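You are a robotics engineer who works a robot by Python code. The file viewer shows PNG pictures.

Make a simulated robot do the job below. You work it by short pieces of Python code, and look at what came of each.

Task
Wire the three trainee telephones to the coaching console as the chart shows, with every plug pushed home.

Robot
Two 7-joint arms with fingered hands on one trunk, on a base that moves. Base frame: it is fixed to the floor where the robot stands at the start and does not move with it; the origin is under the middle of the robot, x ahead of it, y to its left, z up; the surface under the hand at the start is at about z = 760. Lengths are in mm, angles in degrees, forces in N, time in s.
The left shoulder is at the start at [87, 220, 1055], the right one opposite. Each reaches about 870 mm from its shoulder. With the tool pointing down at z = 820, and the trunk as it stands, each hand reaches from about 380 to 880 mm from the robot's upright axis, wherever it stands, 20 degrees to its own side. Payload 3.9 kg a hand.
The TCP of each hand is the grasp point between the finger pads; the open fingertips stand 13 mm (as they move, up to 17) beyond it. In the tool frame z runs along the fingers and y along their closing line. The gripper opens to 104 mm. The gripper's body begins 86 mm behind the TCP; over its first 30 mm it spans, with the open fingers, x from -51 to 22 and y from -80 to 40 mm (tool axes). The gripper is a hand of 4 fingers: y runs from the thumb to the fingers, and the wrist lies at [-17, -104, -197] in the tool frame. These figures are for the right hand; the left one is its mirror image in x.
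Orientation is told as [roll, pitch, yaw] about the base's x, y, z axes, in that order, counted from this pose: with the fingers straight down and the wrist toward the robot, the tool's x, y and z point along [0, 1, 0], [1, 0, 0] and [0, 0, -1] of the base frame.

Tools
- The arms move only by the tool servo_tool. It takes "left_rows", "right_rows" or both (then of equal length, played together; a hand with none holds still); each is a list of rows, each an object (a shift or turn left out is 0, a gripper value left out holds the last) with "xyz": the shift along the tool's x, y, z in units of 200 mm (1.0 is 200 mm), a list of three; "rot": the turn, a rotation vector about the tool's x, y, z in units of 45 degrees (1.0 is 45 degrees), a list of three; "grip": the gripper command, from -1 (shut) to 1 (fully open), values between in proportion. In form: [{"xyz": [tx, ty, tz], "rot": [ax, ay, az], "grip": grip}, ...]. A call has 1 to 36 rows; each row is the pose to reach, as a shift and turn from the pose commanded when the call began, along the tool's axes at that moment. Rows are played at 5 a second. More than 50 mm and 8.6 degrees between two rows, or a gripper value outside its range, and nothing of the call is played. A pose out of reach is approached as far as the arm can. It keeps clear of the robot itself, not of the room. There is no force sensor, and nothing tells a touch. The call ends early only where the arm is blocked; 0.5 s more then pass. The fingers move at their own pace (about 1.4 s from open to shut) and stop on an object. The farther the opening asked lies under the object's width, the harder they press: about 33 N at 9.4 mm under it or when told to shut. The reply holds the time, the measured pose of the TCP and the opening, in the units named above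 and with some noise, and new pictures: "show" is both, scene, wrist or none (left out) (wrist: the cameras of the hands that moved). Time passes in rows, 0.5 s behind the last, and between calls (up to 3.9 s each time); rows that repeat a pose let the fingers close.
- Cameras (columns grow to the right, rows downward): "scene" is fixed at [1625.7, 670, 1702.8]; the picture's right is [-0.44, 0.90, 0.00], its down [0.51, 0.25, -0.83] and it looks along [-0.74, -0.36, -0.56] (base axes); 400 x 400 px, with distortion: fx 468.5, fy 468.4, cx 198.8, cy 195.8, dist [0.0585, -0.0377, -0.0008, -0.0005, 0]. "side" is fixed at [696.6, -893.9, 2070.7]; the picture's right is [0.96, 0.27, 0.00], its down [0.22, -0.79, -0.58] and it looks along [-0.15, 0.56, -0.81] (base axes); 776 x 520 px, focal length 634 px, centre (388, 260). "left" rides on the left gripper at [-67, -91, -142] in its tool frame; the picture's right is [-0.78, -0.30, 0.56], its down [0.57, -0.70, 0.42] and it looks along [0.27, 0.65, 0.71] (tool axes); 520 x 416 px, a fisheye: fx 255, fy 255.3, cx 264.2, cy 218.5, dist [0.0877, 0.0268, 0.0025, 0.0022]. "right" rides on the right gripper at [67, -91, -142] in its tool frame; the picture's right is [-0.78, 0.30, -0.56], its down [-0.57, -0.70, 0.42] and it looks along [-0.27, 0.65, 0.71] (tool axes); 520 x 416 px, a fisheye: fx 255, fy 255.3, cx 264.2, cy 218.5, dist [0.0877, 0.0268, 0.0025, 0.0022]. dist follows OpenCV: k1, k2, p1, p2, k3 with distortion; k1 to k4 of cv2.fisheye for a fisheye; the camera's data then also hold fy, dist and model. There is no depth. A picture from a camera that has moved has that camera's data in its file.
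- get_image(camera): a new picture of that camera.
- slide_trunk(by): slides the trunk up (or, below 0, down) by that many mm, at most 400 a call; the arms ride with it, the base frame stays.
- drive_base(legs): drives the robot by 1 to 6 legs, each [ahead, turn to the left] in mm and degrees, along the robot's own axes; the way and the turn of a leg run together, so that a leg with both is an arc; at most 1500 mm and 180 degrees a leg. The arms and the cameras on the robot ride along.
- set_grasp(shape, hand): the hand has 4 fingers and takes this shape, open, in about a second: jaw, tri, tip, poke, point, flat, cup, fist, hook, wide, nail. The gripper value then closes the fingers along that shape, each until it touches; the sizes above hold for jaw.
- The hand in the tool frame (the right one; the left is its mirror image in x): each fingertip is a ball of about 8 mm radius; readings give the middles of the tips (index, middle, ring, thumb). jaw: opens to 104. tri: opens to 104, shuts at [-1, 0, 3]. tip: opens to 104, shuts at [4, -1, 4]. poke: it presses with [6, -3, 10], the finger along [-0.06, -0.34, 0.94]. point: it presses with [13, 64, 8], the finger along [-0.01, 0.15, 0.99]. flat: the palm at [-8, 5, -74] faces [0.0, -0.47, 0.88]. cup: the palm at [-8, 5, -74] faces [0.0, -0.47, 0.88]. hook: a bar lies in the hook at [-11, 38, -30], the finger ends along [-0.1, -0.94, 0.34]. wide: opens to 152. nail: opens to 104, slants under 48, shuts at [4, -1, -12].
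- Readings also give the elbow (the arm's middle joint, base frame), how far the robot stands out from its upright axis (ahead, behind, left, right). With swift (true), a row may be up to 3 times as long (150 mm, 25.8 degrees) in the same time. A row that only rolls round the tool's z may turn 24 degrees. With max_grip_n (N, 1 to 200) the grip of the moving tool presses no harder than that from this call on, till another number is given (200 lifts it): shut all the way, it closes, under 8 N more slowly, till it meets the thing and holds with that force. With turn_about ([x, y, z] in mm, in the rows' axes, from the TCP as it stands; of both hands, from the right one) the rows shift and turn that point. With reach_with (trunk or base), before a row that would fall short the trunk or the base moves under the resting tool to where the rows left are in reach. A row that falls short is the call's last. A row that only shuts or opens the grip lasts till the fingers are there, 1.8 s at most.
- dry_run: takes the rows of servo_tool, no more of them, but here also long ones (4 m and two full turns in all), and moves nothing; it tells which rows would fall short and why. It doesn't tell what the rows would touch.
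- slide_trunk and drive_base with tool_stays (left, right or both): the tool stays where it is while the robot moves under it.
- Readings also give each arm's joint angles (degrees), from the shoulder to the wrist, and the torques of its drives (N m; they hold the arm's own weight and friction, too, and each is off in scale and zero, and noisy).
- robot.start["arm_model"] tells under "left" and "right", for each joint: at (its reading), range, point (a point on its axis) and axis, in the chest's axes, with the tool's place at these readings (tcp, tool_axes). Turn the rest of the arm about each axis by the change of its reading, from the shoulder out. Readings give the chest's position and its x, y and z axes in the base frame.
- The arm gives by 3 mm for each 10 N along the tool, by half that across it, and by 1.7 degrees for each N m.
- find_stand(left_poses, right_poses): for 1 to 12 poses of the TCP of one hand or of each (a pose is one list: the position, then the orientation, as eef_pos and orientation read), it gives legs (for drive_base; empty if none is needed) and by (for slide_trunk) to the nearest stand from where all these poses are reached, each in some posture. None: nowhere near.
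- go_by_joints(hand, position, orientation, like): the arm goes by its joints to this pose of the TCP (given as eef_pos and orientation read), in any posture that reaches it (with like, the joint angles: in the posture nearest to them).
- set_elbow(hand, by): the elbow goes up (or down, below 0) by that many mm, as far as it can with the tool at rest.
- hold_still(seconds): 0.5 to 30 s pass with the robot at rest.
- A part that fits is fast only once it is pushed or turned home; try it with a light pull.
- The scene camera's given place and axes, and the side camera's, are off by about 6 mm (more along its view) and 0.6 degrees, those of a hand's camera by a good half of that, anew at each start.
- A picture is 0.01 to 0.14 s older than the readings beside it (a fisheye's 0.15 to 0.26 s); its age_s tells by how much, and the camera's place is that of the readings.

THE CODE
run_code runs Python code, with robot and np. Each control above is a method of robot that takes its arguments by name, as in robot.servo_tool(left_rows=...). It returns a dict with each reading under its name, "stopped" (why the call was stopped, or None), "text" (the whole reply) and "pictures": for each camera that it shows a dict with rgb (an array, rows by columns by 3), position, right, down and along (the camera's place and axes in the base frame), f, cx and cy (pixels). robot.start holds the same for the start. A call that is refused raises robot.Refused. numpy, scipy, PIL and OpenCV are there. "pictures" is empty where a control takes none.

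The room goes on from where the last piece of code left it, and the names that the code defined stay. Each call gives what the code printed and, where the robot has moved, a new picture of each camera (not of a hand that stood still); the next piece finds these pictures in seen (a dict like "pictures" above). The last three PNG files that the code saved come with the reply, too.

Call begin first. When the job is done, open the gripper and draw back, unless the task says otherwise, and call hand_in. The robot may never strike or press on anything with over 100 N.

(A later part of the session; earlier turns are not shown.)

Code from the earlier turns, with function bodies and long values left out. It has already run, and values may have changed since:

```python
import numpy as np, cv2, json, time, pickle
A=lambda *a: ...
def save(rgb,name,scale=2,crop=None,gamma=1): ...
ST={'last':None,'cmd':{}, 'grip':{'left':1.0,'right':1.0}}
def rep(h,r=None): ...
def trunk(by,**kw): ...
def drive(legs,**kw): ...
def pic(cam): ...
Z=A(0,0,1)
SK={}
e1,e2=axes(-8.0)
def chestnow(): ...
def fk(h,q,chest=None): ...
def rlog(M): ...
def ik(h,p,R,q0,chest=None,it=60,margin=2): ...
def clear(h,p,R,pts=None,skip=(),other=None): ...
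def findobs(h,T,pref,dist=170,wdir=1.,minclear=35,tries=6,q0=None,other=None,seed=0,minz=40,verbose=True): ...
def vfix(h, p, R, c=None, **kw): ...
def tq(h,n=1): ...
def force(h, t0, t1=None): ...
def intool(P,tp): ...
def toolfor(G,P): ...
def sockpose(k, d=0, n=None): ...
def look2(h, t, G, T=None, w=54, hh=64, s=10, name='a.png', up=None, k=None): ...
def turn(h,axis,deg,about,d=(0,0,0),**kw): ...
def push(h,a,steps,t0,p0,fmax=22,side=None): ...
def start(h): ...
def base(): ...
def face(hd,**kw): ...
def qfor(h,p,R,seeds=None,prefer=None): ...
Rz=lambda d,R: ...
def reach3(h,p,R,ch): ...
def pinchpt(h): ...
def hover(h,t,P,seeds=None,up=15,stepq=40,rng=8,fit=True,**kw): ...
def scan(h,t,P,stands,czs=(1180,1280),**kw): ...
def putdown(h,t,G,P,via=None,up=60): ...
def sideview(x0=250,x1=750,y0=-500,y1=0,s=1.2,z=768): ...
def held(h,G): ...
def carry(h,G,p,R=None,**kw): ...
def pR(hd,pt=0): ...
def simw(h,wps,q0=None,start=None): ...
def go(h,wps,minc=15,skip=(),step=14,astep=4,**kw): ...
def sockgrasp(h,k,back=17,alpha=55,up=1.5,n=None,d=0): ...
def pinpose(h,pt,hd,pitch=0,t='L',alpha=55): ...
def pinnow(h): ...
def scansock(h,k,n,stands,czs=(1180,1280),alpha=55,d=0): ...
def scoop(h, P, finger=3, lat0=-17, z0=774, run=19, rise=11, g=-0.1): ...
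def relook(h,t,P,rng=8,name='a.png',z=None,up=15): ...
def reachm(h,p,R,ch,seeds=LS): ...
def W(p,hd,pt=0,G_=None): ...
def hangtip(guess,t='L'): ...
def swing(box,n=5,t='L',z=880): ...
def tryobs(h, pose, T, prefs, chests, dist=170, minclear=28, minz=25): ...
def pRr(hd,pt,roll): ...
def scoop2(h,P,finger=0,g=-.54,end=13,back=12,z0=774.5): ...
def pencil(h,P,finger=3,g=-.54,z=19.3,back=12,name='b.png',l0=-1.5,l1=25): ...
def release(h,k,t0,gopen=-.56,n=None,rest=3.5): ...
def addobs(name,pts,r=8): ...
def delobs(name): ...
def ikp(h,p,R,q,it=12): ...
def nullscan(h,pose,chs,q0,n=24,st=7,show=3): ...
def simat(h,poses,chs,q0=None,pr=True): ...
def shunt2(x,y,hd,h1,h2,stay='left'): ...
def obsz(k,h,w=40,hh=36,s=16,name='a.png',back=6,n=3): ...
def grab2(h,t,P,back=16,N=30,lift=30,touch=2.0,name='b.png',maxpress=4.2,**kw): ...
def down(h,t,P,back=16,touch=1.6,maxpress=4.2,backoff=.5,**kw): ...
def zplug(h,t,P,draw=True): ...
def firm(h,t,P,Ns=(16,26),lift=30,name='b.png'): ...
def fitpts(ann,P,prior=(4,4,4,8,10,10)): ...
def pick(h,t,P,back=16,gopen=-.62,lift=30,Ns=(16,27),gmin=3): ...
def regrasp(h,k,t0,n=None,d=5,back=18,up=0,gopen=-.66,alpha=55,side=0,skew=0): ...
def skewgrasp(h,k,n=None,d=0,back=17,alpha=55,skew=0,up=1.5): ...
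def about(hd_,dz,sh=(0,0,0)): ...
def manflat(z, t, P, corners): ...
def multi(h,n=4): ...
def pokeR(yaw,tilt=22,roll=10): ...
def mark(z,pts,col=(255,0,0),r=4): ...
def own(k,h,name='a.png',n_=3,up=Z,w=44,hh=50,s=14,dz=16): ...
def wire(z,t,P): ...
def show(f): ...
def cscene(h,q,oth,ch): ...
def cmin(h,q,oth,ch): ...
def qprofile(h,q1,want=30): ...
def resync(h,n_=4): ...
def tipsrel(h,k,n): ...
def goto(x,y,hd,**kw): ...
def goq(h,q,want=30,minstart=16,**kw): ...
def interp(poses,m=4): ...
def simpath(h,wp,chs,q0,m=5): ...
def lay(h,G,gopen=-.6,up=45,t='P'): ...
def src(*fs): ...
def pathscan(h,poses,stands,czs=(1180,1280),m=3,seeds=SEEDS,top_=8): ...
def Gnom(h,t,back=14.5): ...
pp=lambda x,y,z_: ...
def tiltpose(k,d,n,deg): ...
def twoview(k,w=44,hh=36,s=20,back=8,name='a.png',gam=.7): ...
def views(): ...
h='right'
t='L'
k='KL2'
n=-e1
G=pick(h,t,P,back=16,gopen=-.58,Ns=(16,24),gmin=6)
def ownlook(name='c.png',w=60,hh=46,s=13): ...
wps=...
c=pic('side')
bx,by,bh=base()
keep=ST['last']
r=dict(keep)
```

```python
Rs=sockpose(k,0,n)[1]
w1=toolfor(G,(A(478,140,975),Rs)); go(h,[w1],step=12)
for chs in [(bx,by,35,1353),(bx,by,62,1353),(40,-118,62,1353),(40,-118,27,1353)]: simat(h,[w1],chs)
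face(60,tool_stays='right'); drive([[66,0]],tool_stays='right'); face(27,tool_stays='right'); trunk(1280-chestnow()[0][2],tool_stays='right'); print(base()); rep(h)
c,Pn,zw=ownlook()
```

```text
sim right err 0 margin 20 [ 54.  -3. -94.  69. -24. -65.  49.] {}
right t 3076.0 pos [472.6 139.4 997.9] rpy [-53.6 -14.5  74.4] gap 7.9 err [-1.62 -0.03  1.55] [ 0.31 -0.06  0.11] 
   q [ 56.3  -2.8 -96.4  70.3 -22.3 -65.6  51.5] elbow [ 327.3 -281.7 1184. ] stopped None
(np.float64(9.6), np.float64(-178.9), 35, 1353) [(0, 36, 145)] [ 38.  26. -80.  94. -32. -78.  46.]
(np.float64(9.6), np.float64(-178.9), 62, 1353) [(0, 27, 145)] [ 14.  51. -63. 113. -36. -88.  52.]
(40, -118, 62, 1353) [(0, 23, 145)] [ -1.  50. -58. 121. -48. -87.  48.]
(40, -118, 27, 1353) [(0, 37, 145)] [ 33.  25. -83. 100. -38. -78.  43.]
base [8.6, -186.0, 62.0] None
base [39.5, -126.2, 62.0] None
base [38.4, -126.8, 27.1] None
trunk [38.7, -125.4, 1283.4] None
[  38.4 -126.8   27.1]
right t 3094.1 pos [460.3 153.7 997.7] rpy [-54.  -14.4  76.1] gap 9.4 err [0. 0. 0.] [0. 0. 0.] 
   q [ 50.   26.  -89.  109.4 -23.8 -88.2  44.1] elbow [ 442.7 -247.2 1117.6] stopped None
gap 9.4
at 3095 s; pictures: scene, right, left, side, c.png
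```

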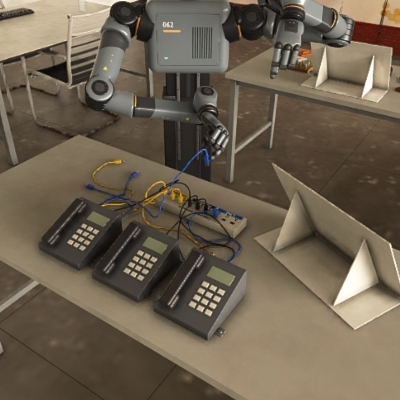

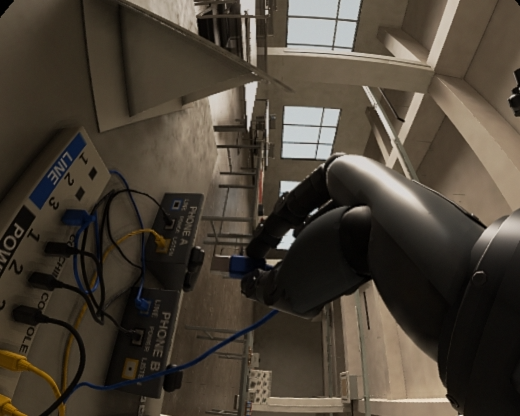

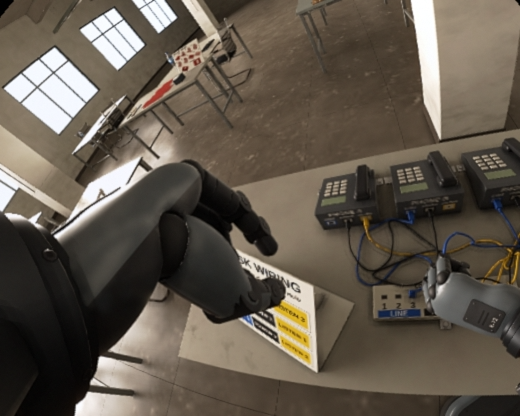

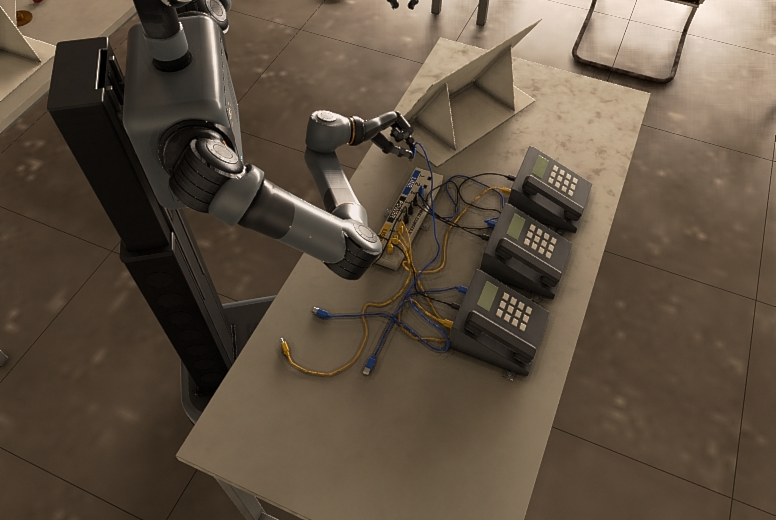

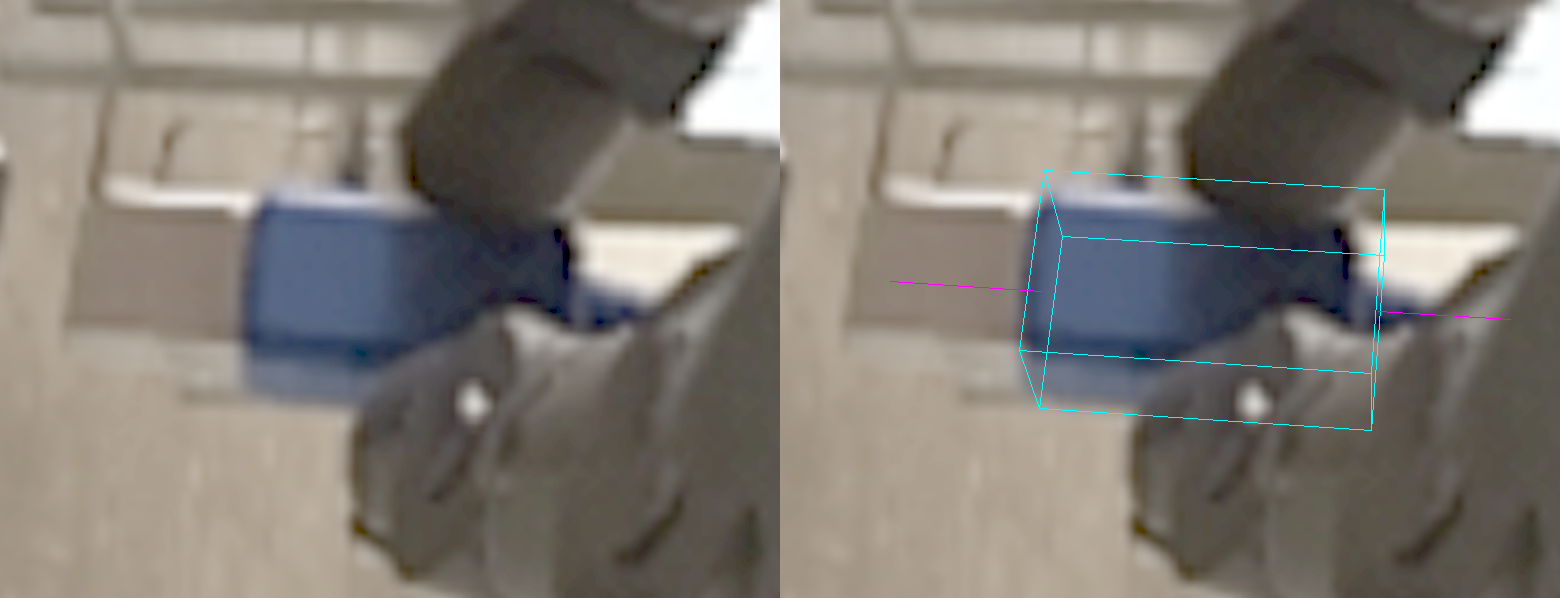

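```python
go(h,[toolfor(G,sockpose(k,110,n)),toolfor(G,sockpose(k,65,n))],step=12,minc=8)
addobs('cordB3',[SK[k]+Z*120,SK[k]+Z*100,SK[k]+Z*115-e2*60+e1*30,SK[k]+Z*60-e2*150+e1*50,SK[k]+Z*70-e2*60+e1*20],r=8)
qh,_,_,pts_=ik(h,*toolfor(G,sockpose(k,10,n)),A(ST['last'][h+'_joint angles']))
qobs=findobs('left',SK[k]+Z*22,(.6,-.42,.68),dist=165,minclear=28,minz=25,q0=[71,16,-103,51,48,-85,64],other=(*toolfor(G,sockpose(k,10,n)),pts_),wdir=1.3,tries=4)
po,Ro,_=fk('left',qobs)[:3]; print(po,{a:v for a,v in clear('left',po,Ro).items() if v[0]<60})
qup=qfor('left',po+Z*120,Ro,seeds=[qobs]); print({a:v for a,v in clear('left',po+Z*120,Ro).items() if v[0]<80})
```

```text
sim right err 0 margin 30 [ 43.   8. -88.  72. -32. -72.  53.] {'plugKL3': (9, 'hand5'), 'archB': (8, 'hand5'), 'plugKP1': (22, 'hand6')}
right t 3097.5 pos [483.9 227.6 879.1] rpy [-53.6 -14.3  74.4] gap 7.8 err [-0.72 -0.04 -1.55] [ 0.12 -0.01  0.11] 
   q [ 49.1   8.8 -93.6  73.4 -25.5 -74.4  56.7] elbow [ 398.3 -178.1 1085.6] stopped None
obs left cost 0.0 q [  71.   13. -103.   45.   51.  -83.   57.] cam [588. 158. 929.] d 166 dir [ 0.6  -0.42  0.68] pix [455. 345.] {'chart': (48, 'hand5'), 'plugKL3': (46, 'hand18'), 'plugKP3': (47, 'hand18'), 'plugKP2': (46, 'hand18'), 'plugKP1': (46, 'hand18'), 'cordB3': (37, 'hand18')}
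[546.96 329.62 868.88] {'chart': (48, 'hand5'), 'console': (54, 'hand0'), 'plugKL3': (46, 'hand18'), 'archB': (52, 'hand18'), 'plugKP3': (47, 'hand18'), 'plugKP2': (46, 'hand18'), 'plugKP1': (46, 'hand18'), 'cordB3': (37, 'hand18'), 'other': (52, 'hand6/hand1')}
qfor [  88.   27. -108.   69.   63.  -90.   60.] margin 25
{'chart': (69, 'hand5')}
at 3098 s; pictures: scene, right, side
```

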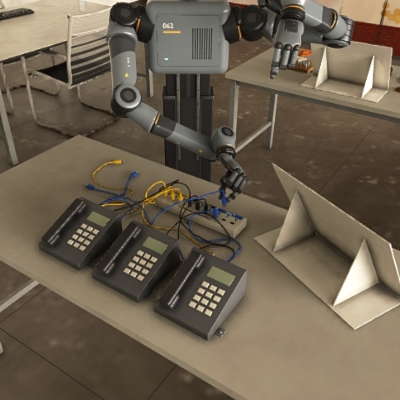

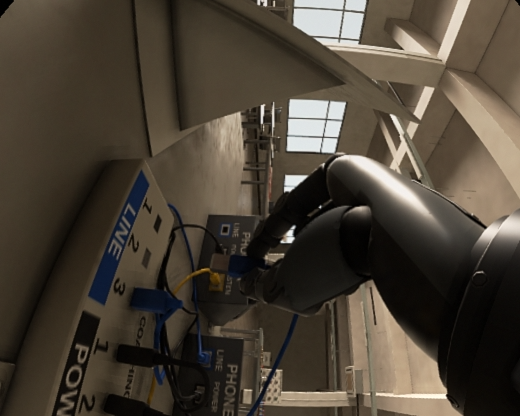

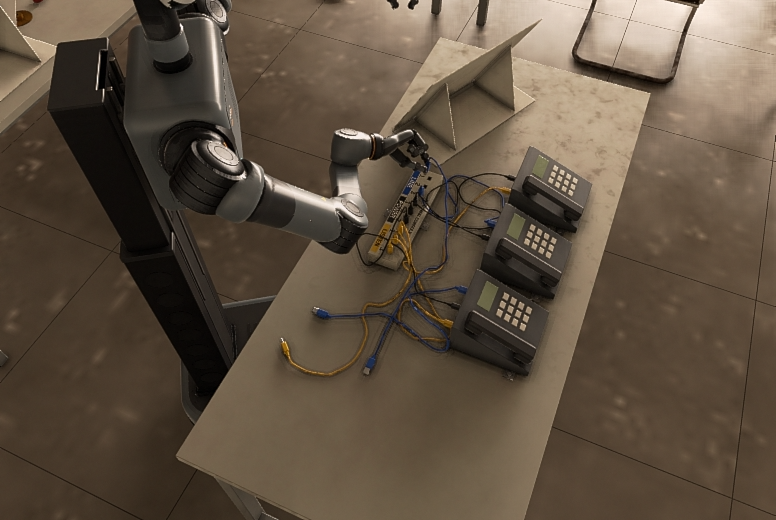

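```python
goq('left',qup,want=40)
go('left',[(po+Z*50,Ro),(po,Ro)],minc=22)
t0=tq(h,2)
vfix(h,*toolfor(G,(SK[k]+Z*45+e2*3,Rs)),step=6); print(force(h,t0))
vfix(h,*toolfor(G,(SK[k]+Z*28+e2*3,Rs)),step=5); print(force(h,t0))
out=look2(h,t,G,T=SK[k]+Z*26,w=58,hh=72,s=11,up=Z); zo,zw,P,tp=out
print(P[0]-SK[k],zo.px(SK[k]),zw.px(SK[k]),zo.ex,zw.ex)
```

```text
goq guard start 105 goal 59 worst 40 z 1262/989 min 989
goq vias 1 clear 40
left t 3105.1 pos [547.8 329.  994. ] rpy [49.5 11.7 41. ] gap 20.6 err [ 0.65 -1.98 -0.2 ] [0.13 0.41 0.05] 
   q [  86.7   26.4 -105.4   68.2   60.9  -91.    58.6] elbow [ 264.9  260.5 1287. ] stopped None
left clear {}
sim left err 0 margin 26 [  72.   11. -108.   43.   54.  -81.   57.] {}
left t 3107.6 pos [548.5 329.4 870. ] rpy [49.4 11.6 40.9] gap 20.6 err [ 1.54 -0.22  1.12] [ 0.13  0.26 -0.03] 
   q [  72.9   10.7 -109.5   42.7   56.5  -80.6   57.5] elbow [ 270.3  205.6 1192. ] stopped None
vfix d [ -0.1    4.39 -20.23] [-0.2  -0.06 -0.09]
[-0.39  0.25  0.75]
vfix d [ -0.19  -0.   -16.95] [0.14 0.01 0.09]
[1.04 1.46 0.57]
loc right ['KL2', 'AL'] shift [-0.09  0.39  0.11] [-0.06  0.07  0.01] rms 0.02
loc left ['KL1', 'KL2', 'AL'] shift [ 0.19 -1.46  1.72] [-0.01 -0.07 -0.06] rms 0.04
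pred left {'tip': [352.0, 470.0], 'base': [354.0, 375.0], 'rear': [358.0, 134.0], 'boot': [360.0, 25.0]}
pred right {'tip': [290.0, 500.0], 'base': [290.0, 373.0], 'rear': [288.0, 86.0], 'boot': [288.0, -28.0]}
[ 1.18  3.06 27.77] [318.5  587.25] [318.5 670. ] [ 0.58  0.81 -0.  ] [ 0.26 -0.96  0.  ]
at 3113 s; pictures: scene, right, left, side, a.png
```

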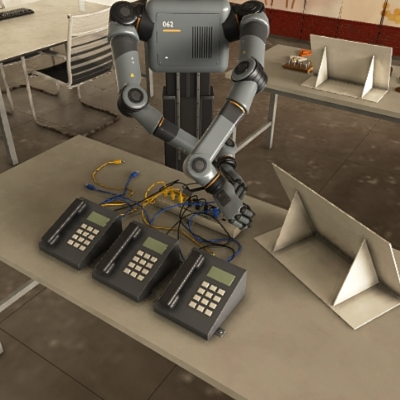

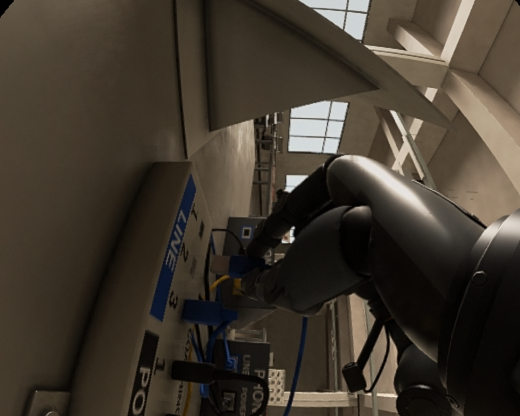

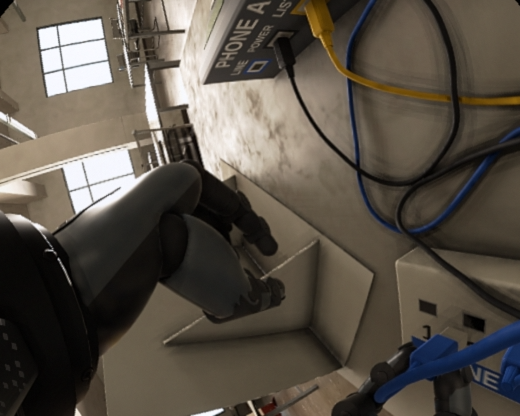

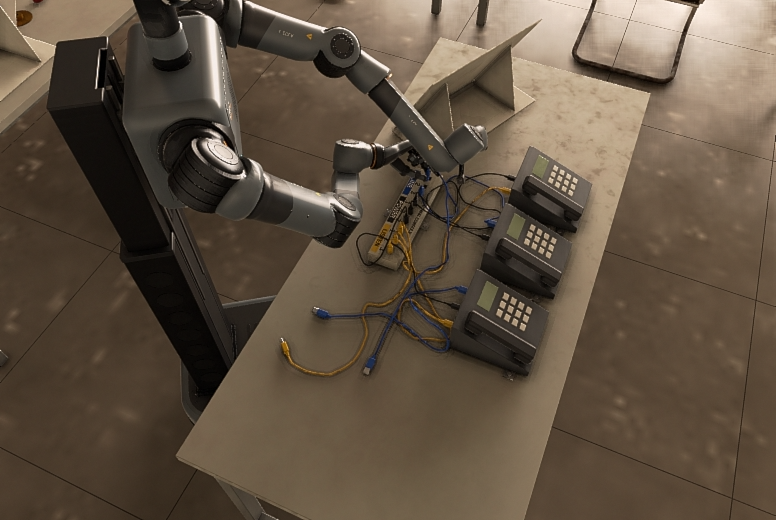

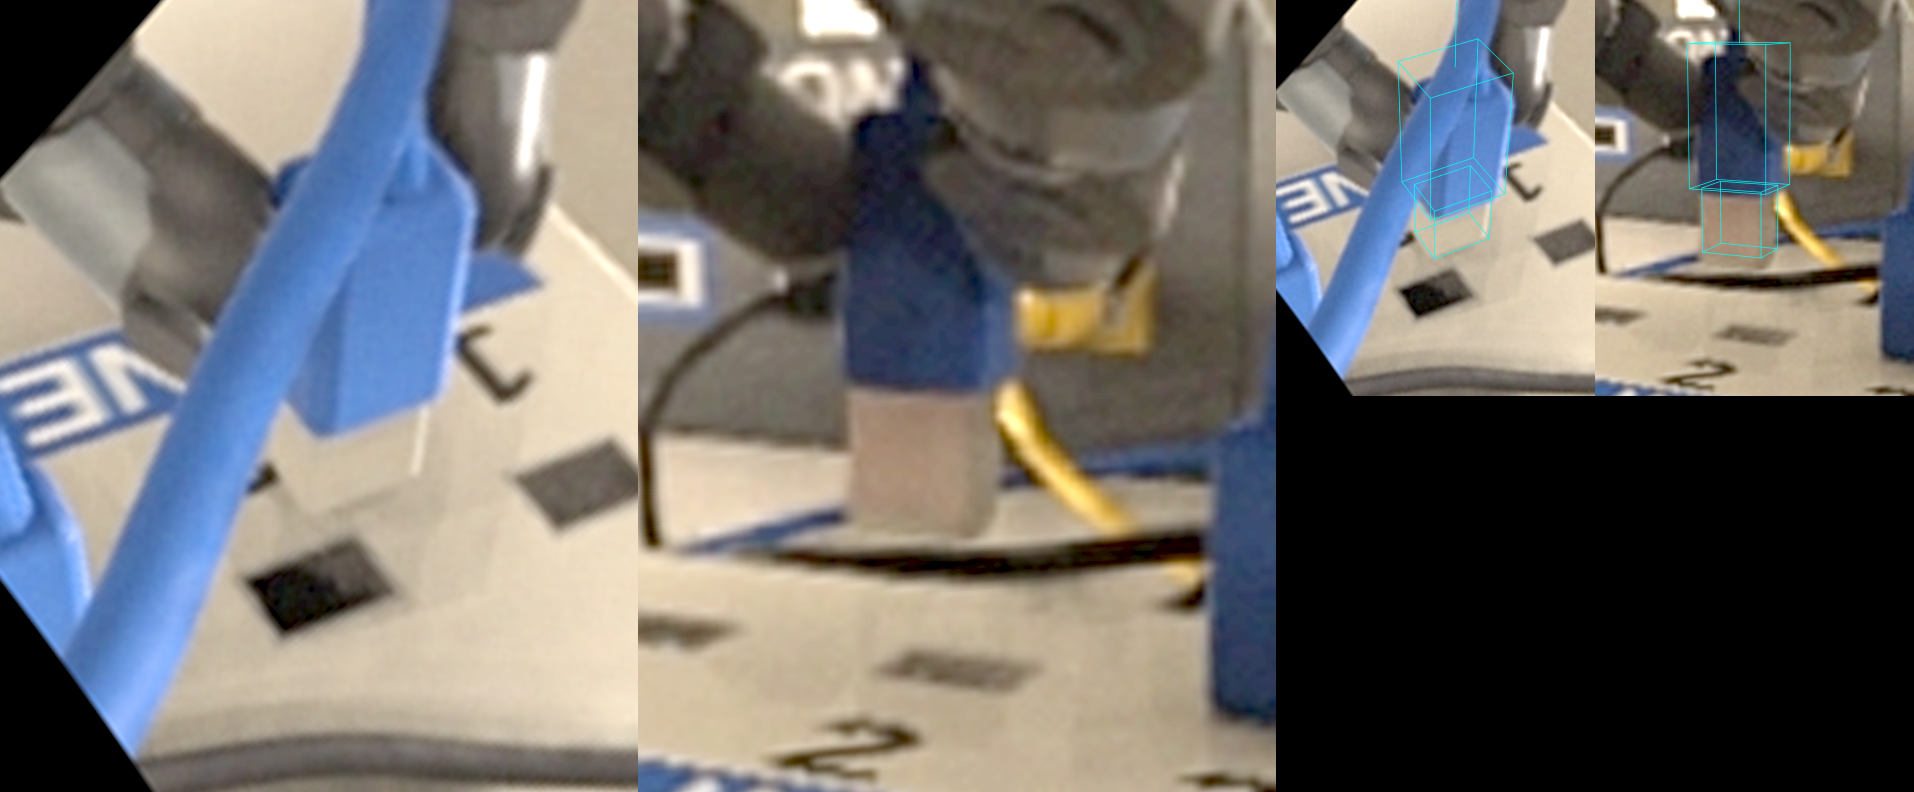

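```python
ann=[(zo,(0,7,-5.4),325,436),(zo,(0,-7,-5.4),442,398),(zo,(-25,-7,-5.4),473,200),(zo,(12,5.7,-3.9),315,513),(zo,(12,-5.7,-3.9),416,475),(zo,(0,7,5.4),288,398),
(zw,(0,-7,5.5),209,385),(zw,(0,7,5.5),345,392),(zw,(-25,-7,5.5),217,118),(zw,(12,-5.7,3.9),214,526),(zw,(12,5.7,3.9),334,537)]
P2=fitpts(ann,P); print(P2[0]-SK[k],P2[1], 'tip',P2[0]+P2[1][:,0]*12-SK[k], 'rot to go',np.degrees(rlog(Rs@P2[1].T)))
save(np.hstack([wire(zo,t,P2),wire(zw,t,P2)]),'a.png',scale=1)
G2=intool(P2,tp)
for d_ in (20,10,0):
    pp_,RR_=toolfor(G2,sockpose(k,d_,n)); print(d_,{a:v for a,v in clear(h,pp_,RR_).items() if v[0]<25},[np.round([(pp_+RR_@A(v)-SK[k])@u for u in (e1,e2,Z)],1) for v in A(ST['last']['right_fingertips'])[[0,3]]])
```

```text
fit dx [ 1.72  0.05 -0.15 -5.61 -6.68 -1.22] res mm [-0.3  2.2  0.8  0.1  0.6 -0.6  0.4  1.1  0.2  0.2 -2.8 -1.5 -1.   0.3  0.2  0.8 -0.3 -0.7 -0.3 -0.6 -0.4 -0.5]
[ 1.32  2.98 26.05] [[-0.11 -0.04 -0.99]
 [ 0.03 -1.    0.04]
 [-0.99 -0.03  0.11]] tip [-0.03  3.34 14.13] rot to go [-2.03 -6.4  -5.65]
20 {'plugKL3': (-3, 'hand5'), 'archB': (12, 'hand5'), 'cordB3': (13, 'hand12')} [array([-4.7, 11.4, 35.6]), array([ -7.1, -13.3,  37.5])]
10 {'console': (18, 'hand5'), 'plugKL3': (-3, 'hand5'), 'archB': (18, 'hand5'), 'cordB3': (18, 'hand11')} [array([-4.7, 11.4, 25.6]), array([ -7.1, -13.3,  27.5])]
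0 {'console': (8, 'hand5'), 'plugKL3': (-3, 'hand5'), 'cordB3': (24, 'hand11'), 'table': (20, 'hand18')} [array([-4.7, 11.4, 15.6]), array([ -7.1, -13.3,  17.5])]
at 3113 s; pictures: a.png
```

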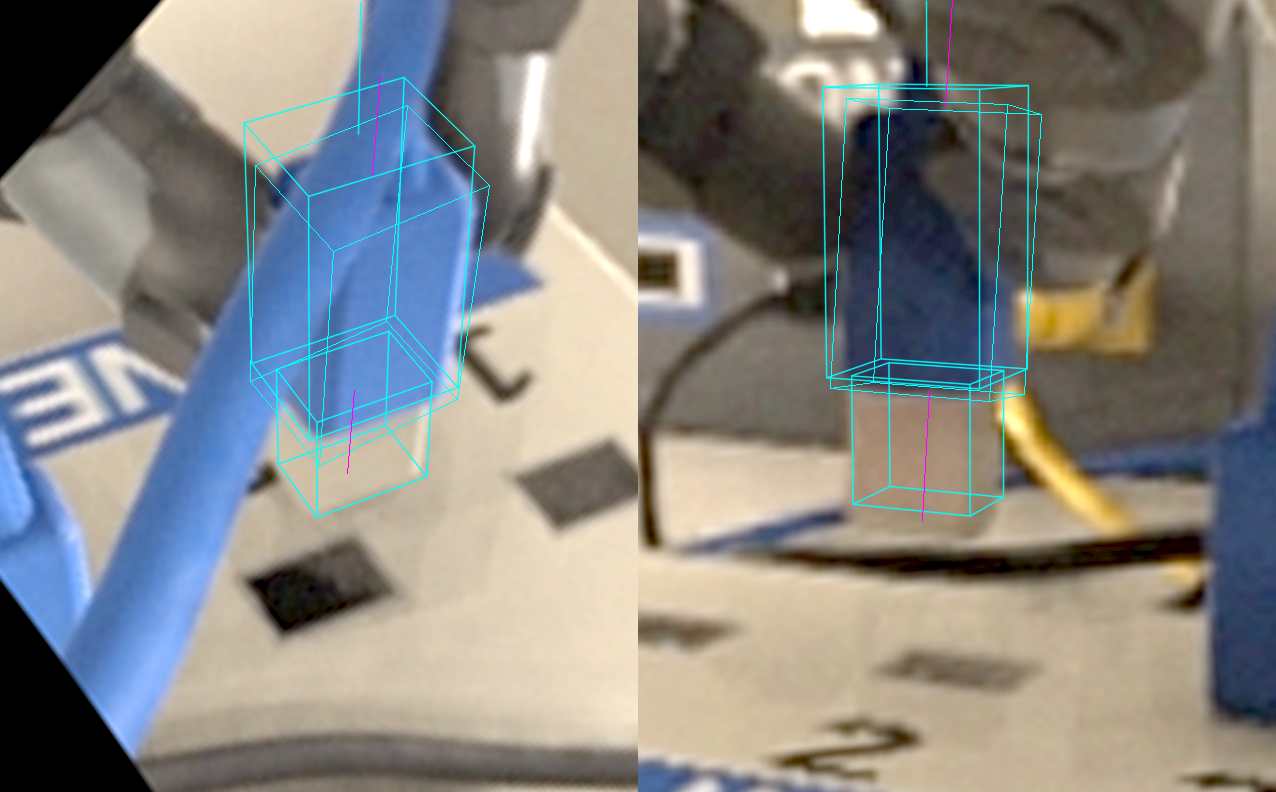

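```python
w_=6.3
ann=[(zo,(0,w_,-5.0),325,436),(zo,(0,-w_,-5.0),442,398),(zo,(-24.5,-w_,-5.0),473,200),(zo,(-18,w_,-5.0),346,290),(zo,(12,5.5,-3.8),315,513),(zo,(12,-5.5,-3.8),416,475),(zo,(1,-5.5,-3.8),424,408),
(zw,(0,-w_,5.0),209,385),(zw,(0,w_,5.0),345,392),(zw,(-24.5,-w_,5.0),217,118),(zw,(12,-5.5,3.8),214,526),(zw,(12,5.5,3.8),334,537)]
P2=fitpts(ann,P,prior=(4,4,4,3,10,10)); print(P2[0]-SK[k],P2[1], 'tip',P2[0]+P2[1][:,0]*12-SK[k], 'rot to go',np.degrees(rlog(Rs@P2[1].T)))
G=intool(P2,tp)
vfix(h,*toolfor(G,(SK[k]+Z*23+e2*1,Rs)),step=3,astep=2); print(force(h,t0))
vfix(h,*toolfor(G,(SK[k]+Z*16.5,Rs)),step=3,astep=2); print(force(h,t0))
out=look2(h,t,G,T=SK[k]+Z*17,w=50,hh=62,s=13,up=Z); zo,zw,P,tp=out
print(P[0]-SK[k],zo.px(SK[k]),zw.px(SK[k]))
```

```text
fit dx [ 1.42  0.03  0.07 -3.86 -6.35  1.07] res mm [-0.3  1.  -0.2  0.1  0.3 -0.6 -0.7  0.9 -0.1  0.6 -0.4  0.3  0.  -0.7 -0.3  0.3 -0.7  0.2 -0.6 -0.2  0.2 -0.6 -0.3 -0.9]
[ 1.11  3.03 26.35] [[-0.11 -0.07 -0.99]
 [-0.01 -1.    0.07]
 [-0.99  0.02  0.11]] tip [-0.23  2.93 14.42] rot to go [ 0.28 -6.39 -3.9 ]
vfix d [-3.66 -1.77 -3.94] [ 0.28 -6.38 -3.87]
[ 1.65  2.74 -0.17]
vfix d [-0.02 -1.29 -6.63] [-0.35 -0.12 -0.21]
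[1.87 2.27 0.2 ]
loc right ['AL'] shift [ 0.14 -0.3   0.34] [-0.05  0.04 -0.01] rms 0.01
loc left ['KL1', 'AL'] shift [ 0.18 -1.4   1.83] [-0.01 -0.05 -0.06] rms 0.01
pred left {'tip': [311.0, 512.0], 'base': [310.0, 406.0], 'rear': [309.0, 137.0], 'boot': [308.0, 15.0]}
pred right {'tip': [333.0, 567.0], 'base': [332.0, 411.0], 'rear': [332.0, 69.0], 'boot': [332.0, -64.0]}
[-0.8  -0.79 16.41] [324.5  550.07] [324.5  621.84]
at 3117 s; pictures: scene, right, side, a.png
```

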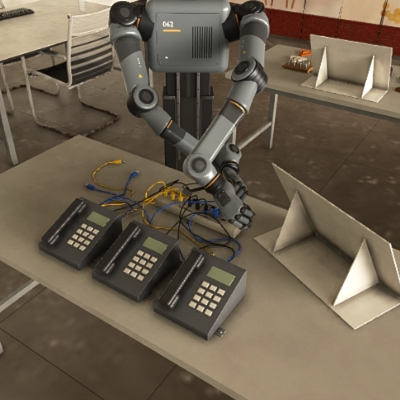

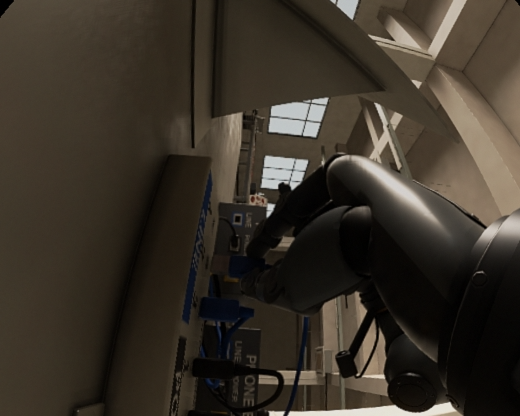

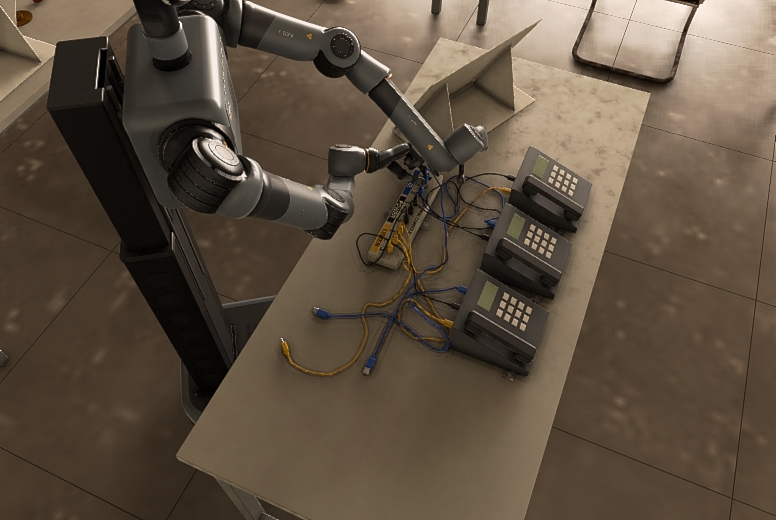

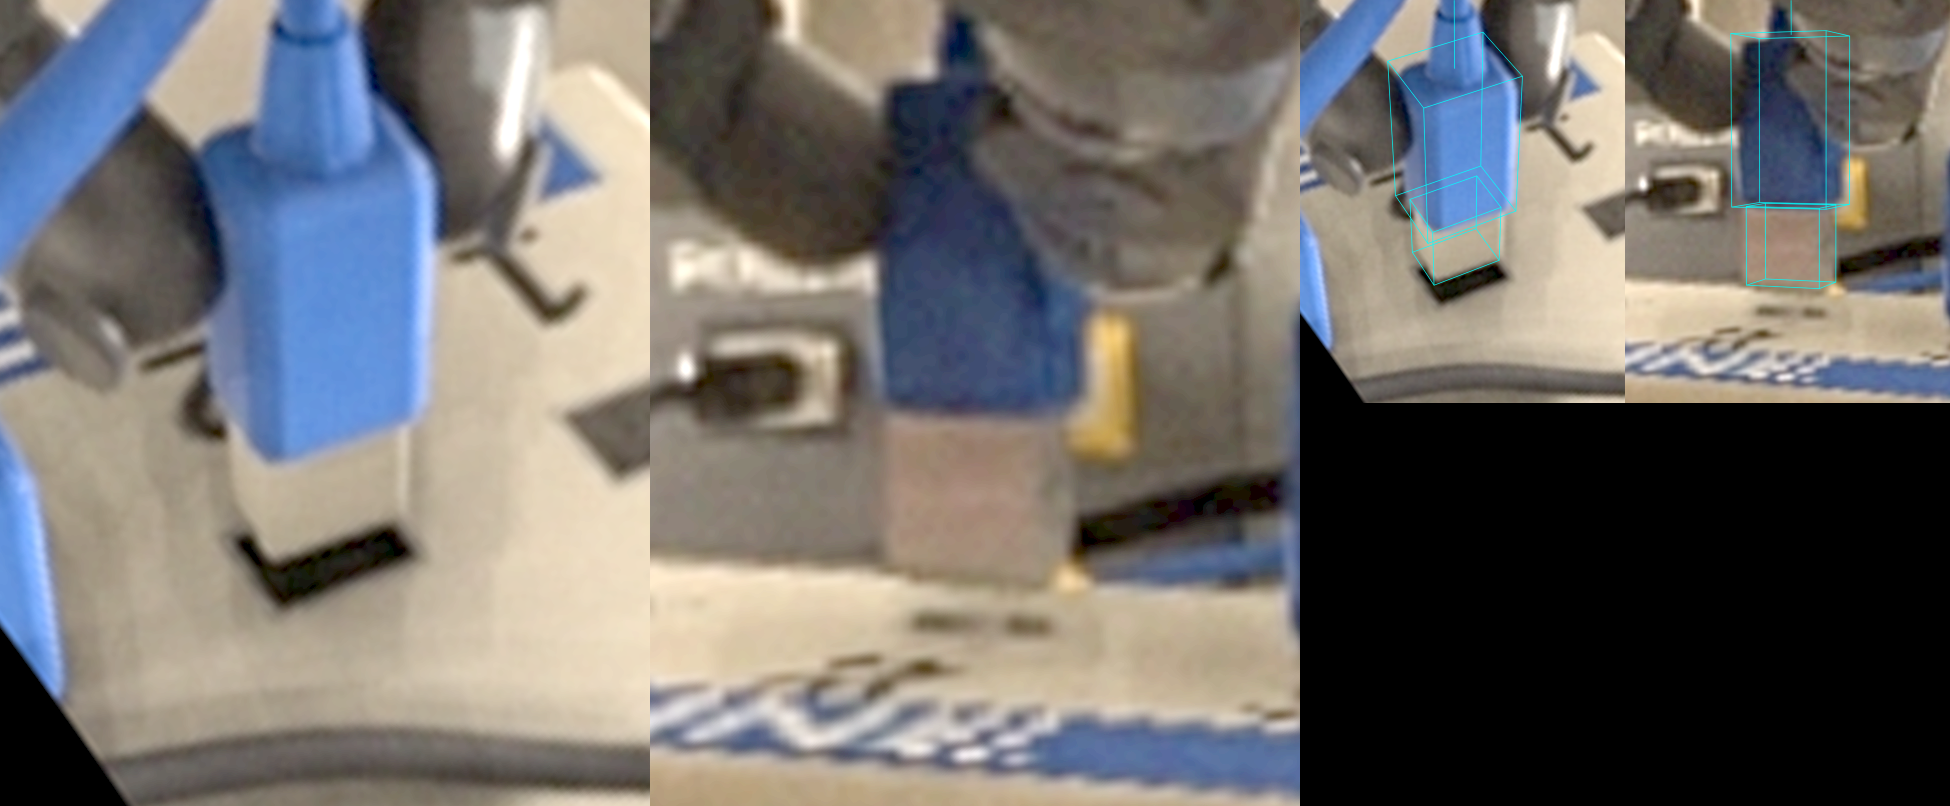

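```python
turn(h,Z,2,SK[k],d=A(.9,-.1,-2),astep=1.5)
out=look2(h,t,G,T=SK[k]+Z*13,w=40,hh=46,s=16,up=Z,name='b.png')
t0,p0=start(h)
push(h,-Z,[2,1.5,1.5,1.5,1.5,1.5],t0,p0,fmax=4.5)
out=look2(h,t,G,T=SK[k]+Z*15,w=50,hh=62,s=13,up=Z); zo,zw,P,tp=out
print(P[0]-SK[k])
```

```text
loc right ['AL'] shift [ 0.18 -0.41  0.16] [-0.07  0.02 -0.01] rms 0.01
loc left ['KL1', 'AL'] shift [ 0.18 -1.42  1.84] [-0.   -0.05 -0.06] rms 0.01
pred left {'tip': [294.0, 485.0], 'base': [293.0, 355.0], 'rear': [291.0, 23.0], 'boot': [290.0, -127.0]}
pred right {'tip': [338.0, 541.0], 'base': [337.0, 349.0], 'rear': [336.0, -73.0], 'boot': [335.0, -238.0]}
cmd 2.0 meas 2.5 side [-0.6  1.   0. ] F [ 0.  1. -0.] gap 8.9
cmd 3.5 meas 2.9 side [ 0.8 -0.6  0. ] F [1. 1. 0.] gap 8.9
cmd 5.0 meas 4.2 side [-0.6  0.6  0. ] F [0. 1. 2.] gap 8.9
cmd 6.5 meas 6.2 side [0.2 0.2 0. ] F [0. 1. 3.] gap 8.8
cmd 8.0 meas 7.5 side [-0.5  1.7  0. ] F [0. 3. 3.] gap 8.0
cmd 9.5 meas 8.0 side [-0.8  1.9  0. ] F [0. 2. 5.] gap 8.0
force limit
loc right ['AL'] shift [ 0.2  -0.45  0.39] [-0.08  0.05 -0.01] rms 0.01
loc left ['KL1', 'AL'] shift [ 0.19 -1.45  1.85] [-0.   -0.05 -0.06] rms 0.01
pred left {'tip': [322.0, 562.0], 'base': [322.0, 462.0], 'rear': [321.0, 211.0], 'boot': [320.0, 99.0]}
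pred right {'tip': [316.0, 660.0], 'base': [316.0, 504.0], 'rear': [316.0, 164.0], 'boot': [316.0, 33.0]}
[-0.94  0.43  7.24]
at 3124 s; pictures: scene, right, side, b.png, a.png
```

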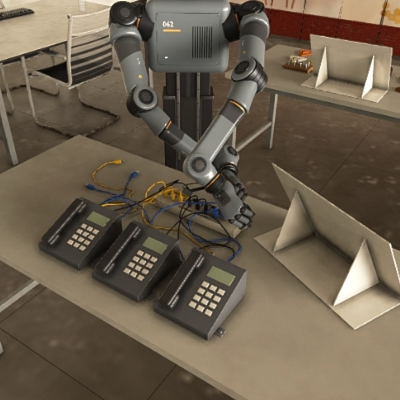

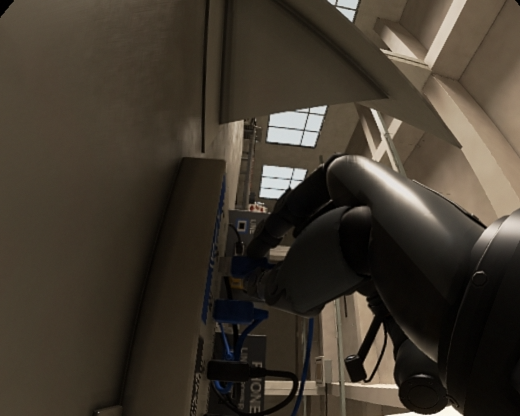

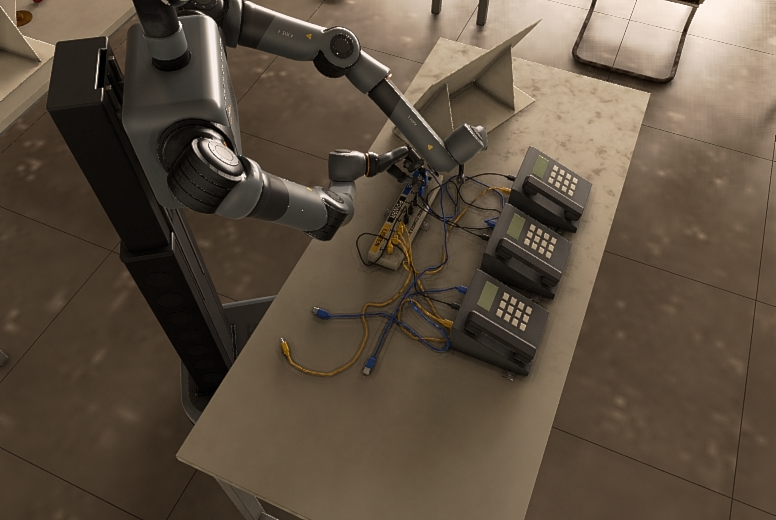

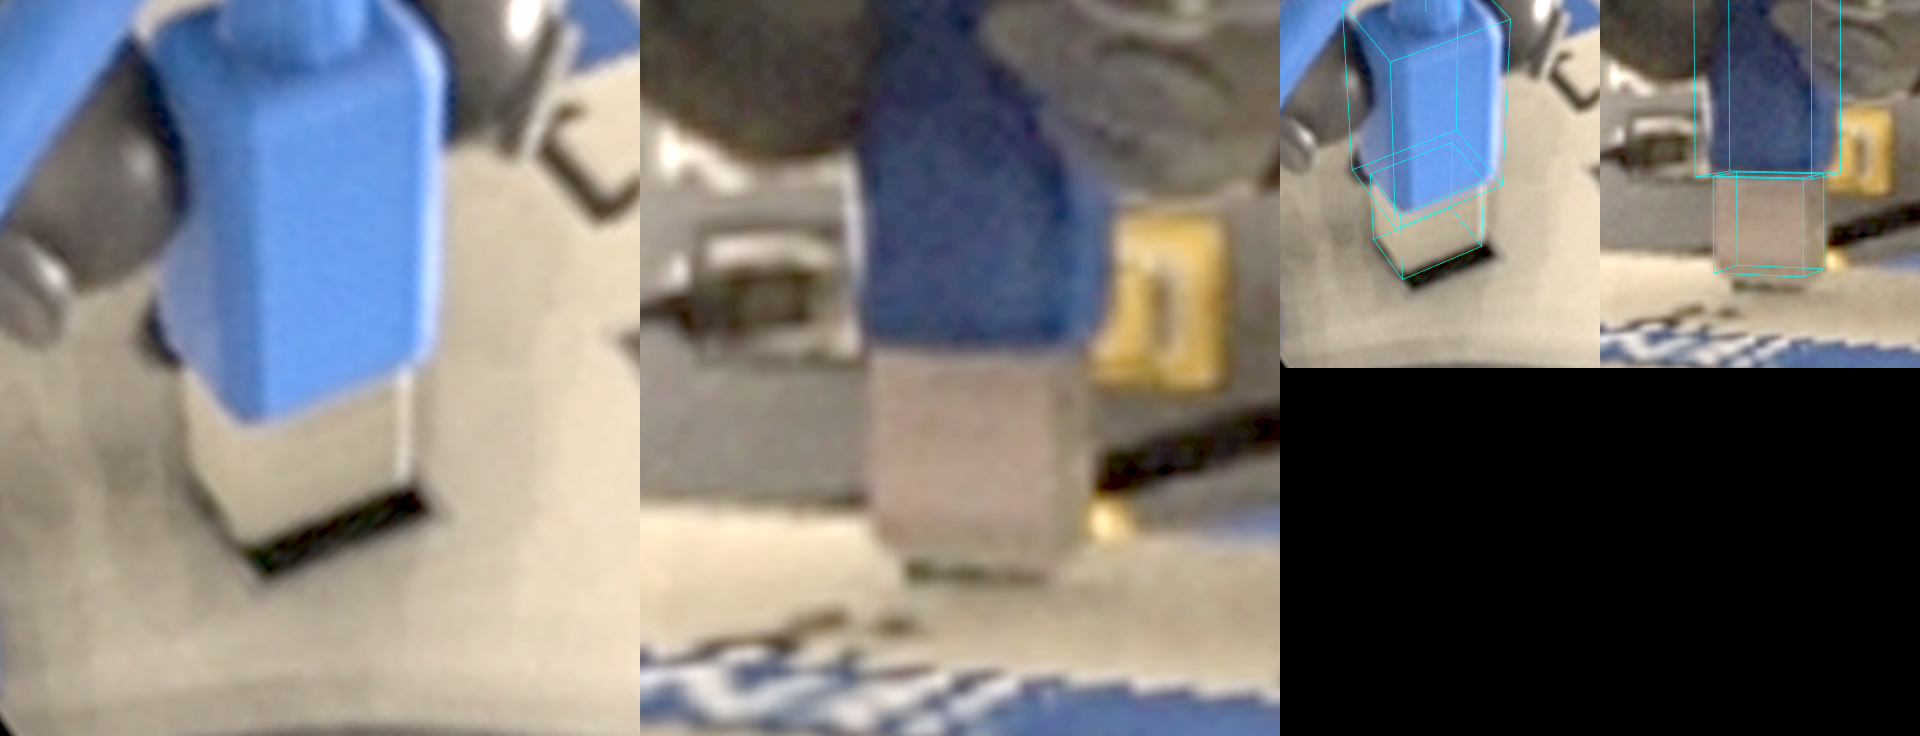

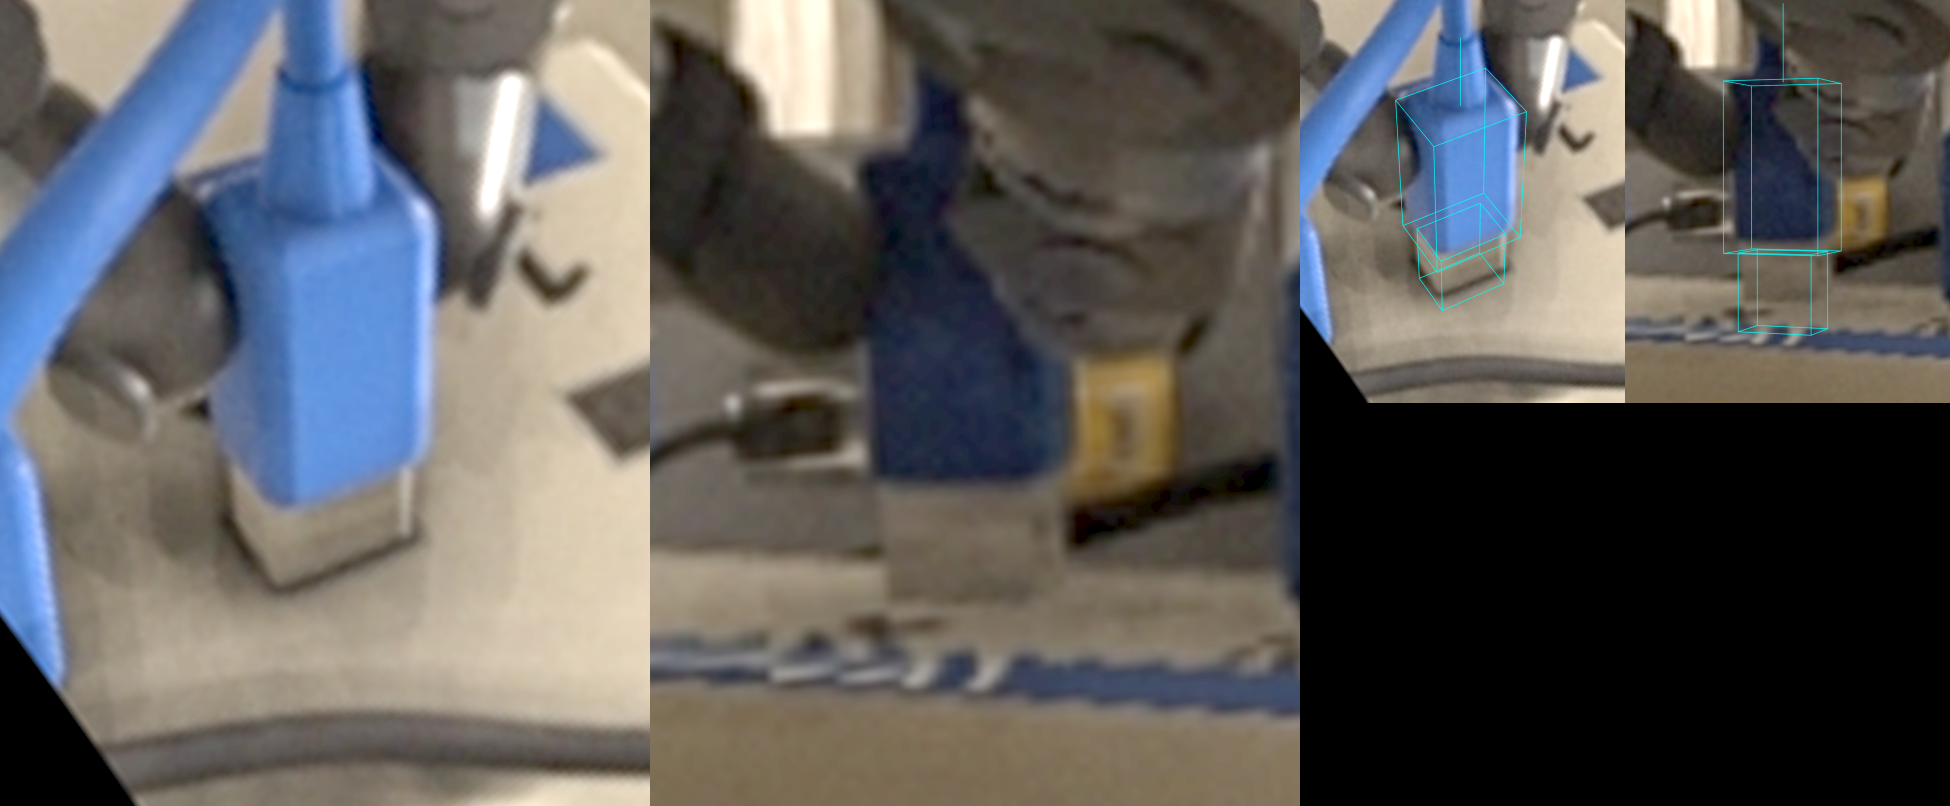

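```python
for i in range(5):
    push(h,-Z,[1.4],t0,p0,fmax=10)
    if ST['last'][h+'_finger_gap']<5 or force(h,t0)[2]>10: break
out=look2(h,t,G,T=SK[k]+Z*15,w=50,hh=62,s=13,up=Z); zo,zw,P,tp=out
print(P[0]-SK[k])
```

```text
cmd 10.9 meas 8.3 side [0.1 1.6 0. ] F [0. 2. 5.] gap 7.9
cmd 12.3 meas 10.5 side [-0.5  2.5  0. ] F [1. 3. 5.] gap 7.9
cmd 13.7 meas 10.8 side [-0.2  2.3  0. ] F [-0.  2.  8.] gap 7.9
cmd 15.1 meas 10.5 side [-0.1  1.   0. ] F [ 1.  2. 10.] gap 7.7
force limit
loc right ['AL'] shift [ 0.12 -0.27  0.13] [-0.04  0.01 -0.  ] rms 0.01
loc left ['KL1', 'AL'] shift [ 0.52 -0.26  0.37] [ 0.03 -0.03 -0.04] rms 0.01
pred left {'tip': [316.0, 594.0], 'base': [315.0, 497.0], 'rear': [312.0, 252.0], 'boot': [311.0, 143.0]}
pred right {'tip': [326.0, 707.0], 'base': [326.0, 550.0], 'rear': [325.0, 210.0], 'boot': [325.0, 79.0]}
[-0.89 -0.32  3.7 ]
at 3128 s; pictures: scene, right, side, a.png
```

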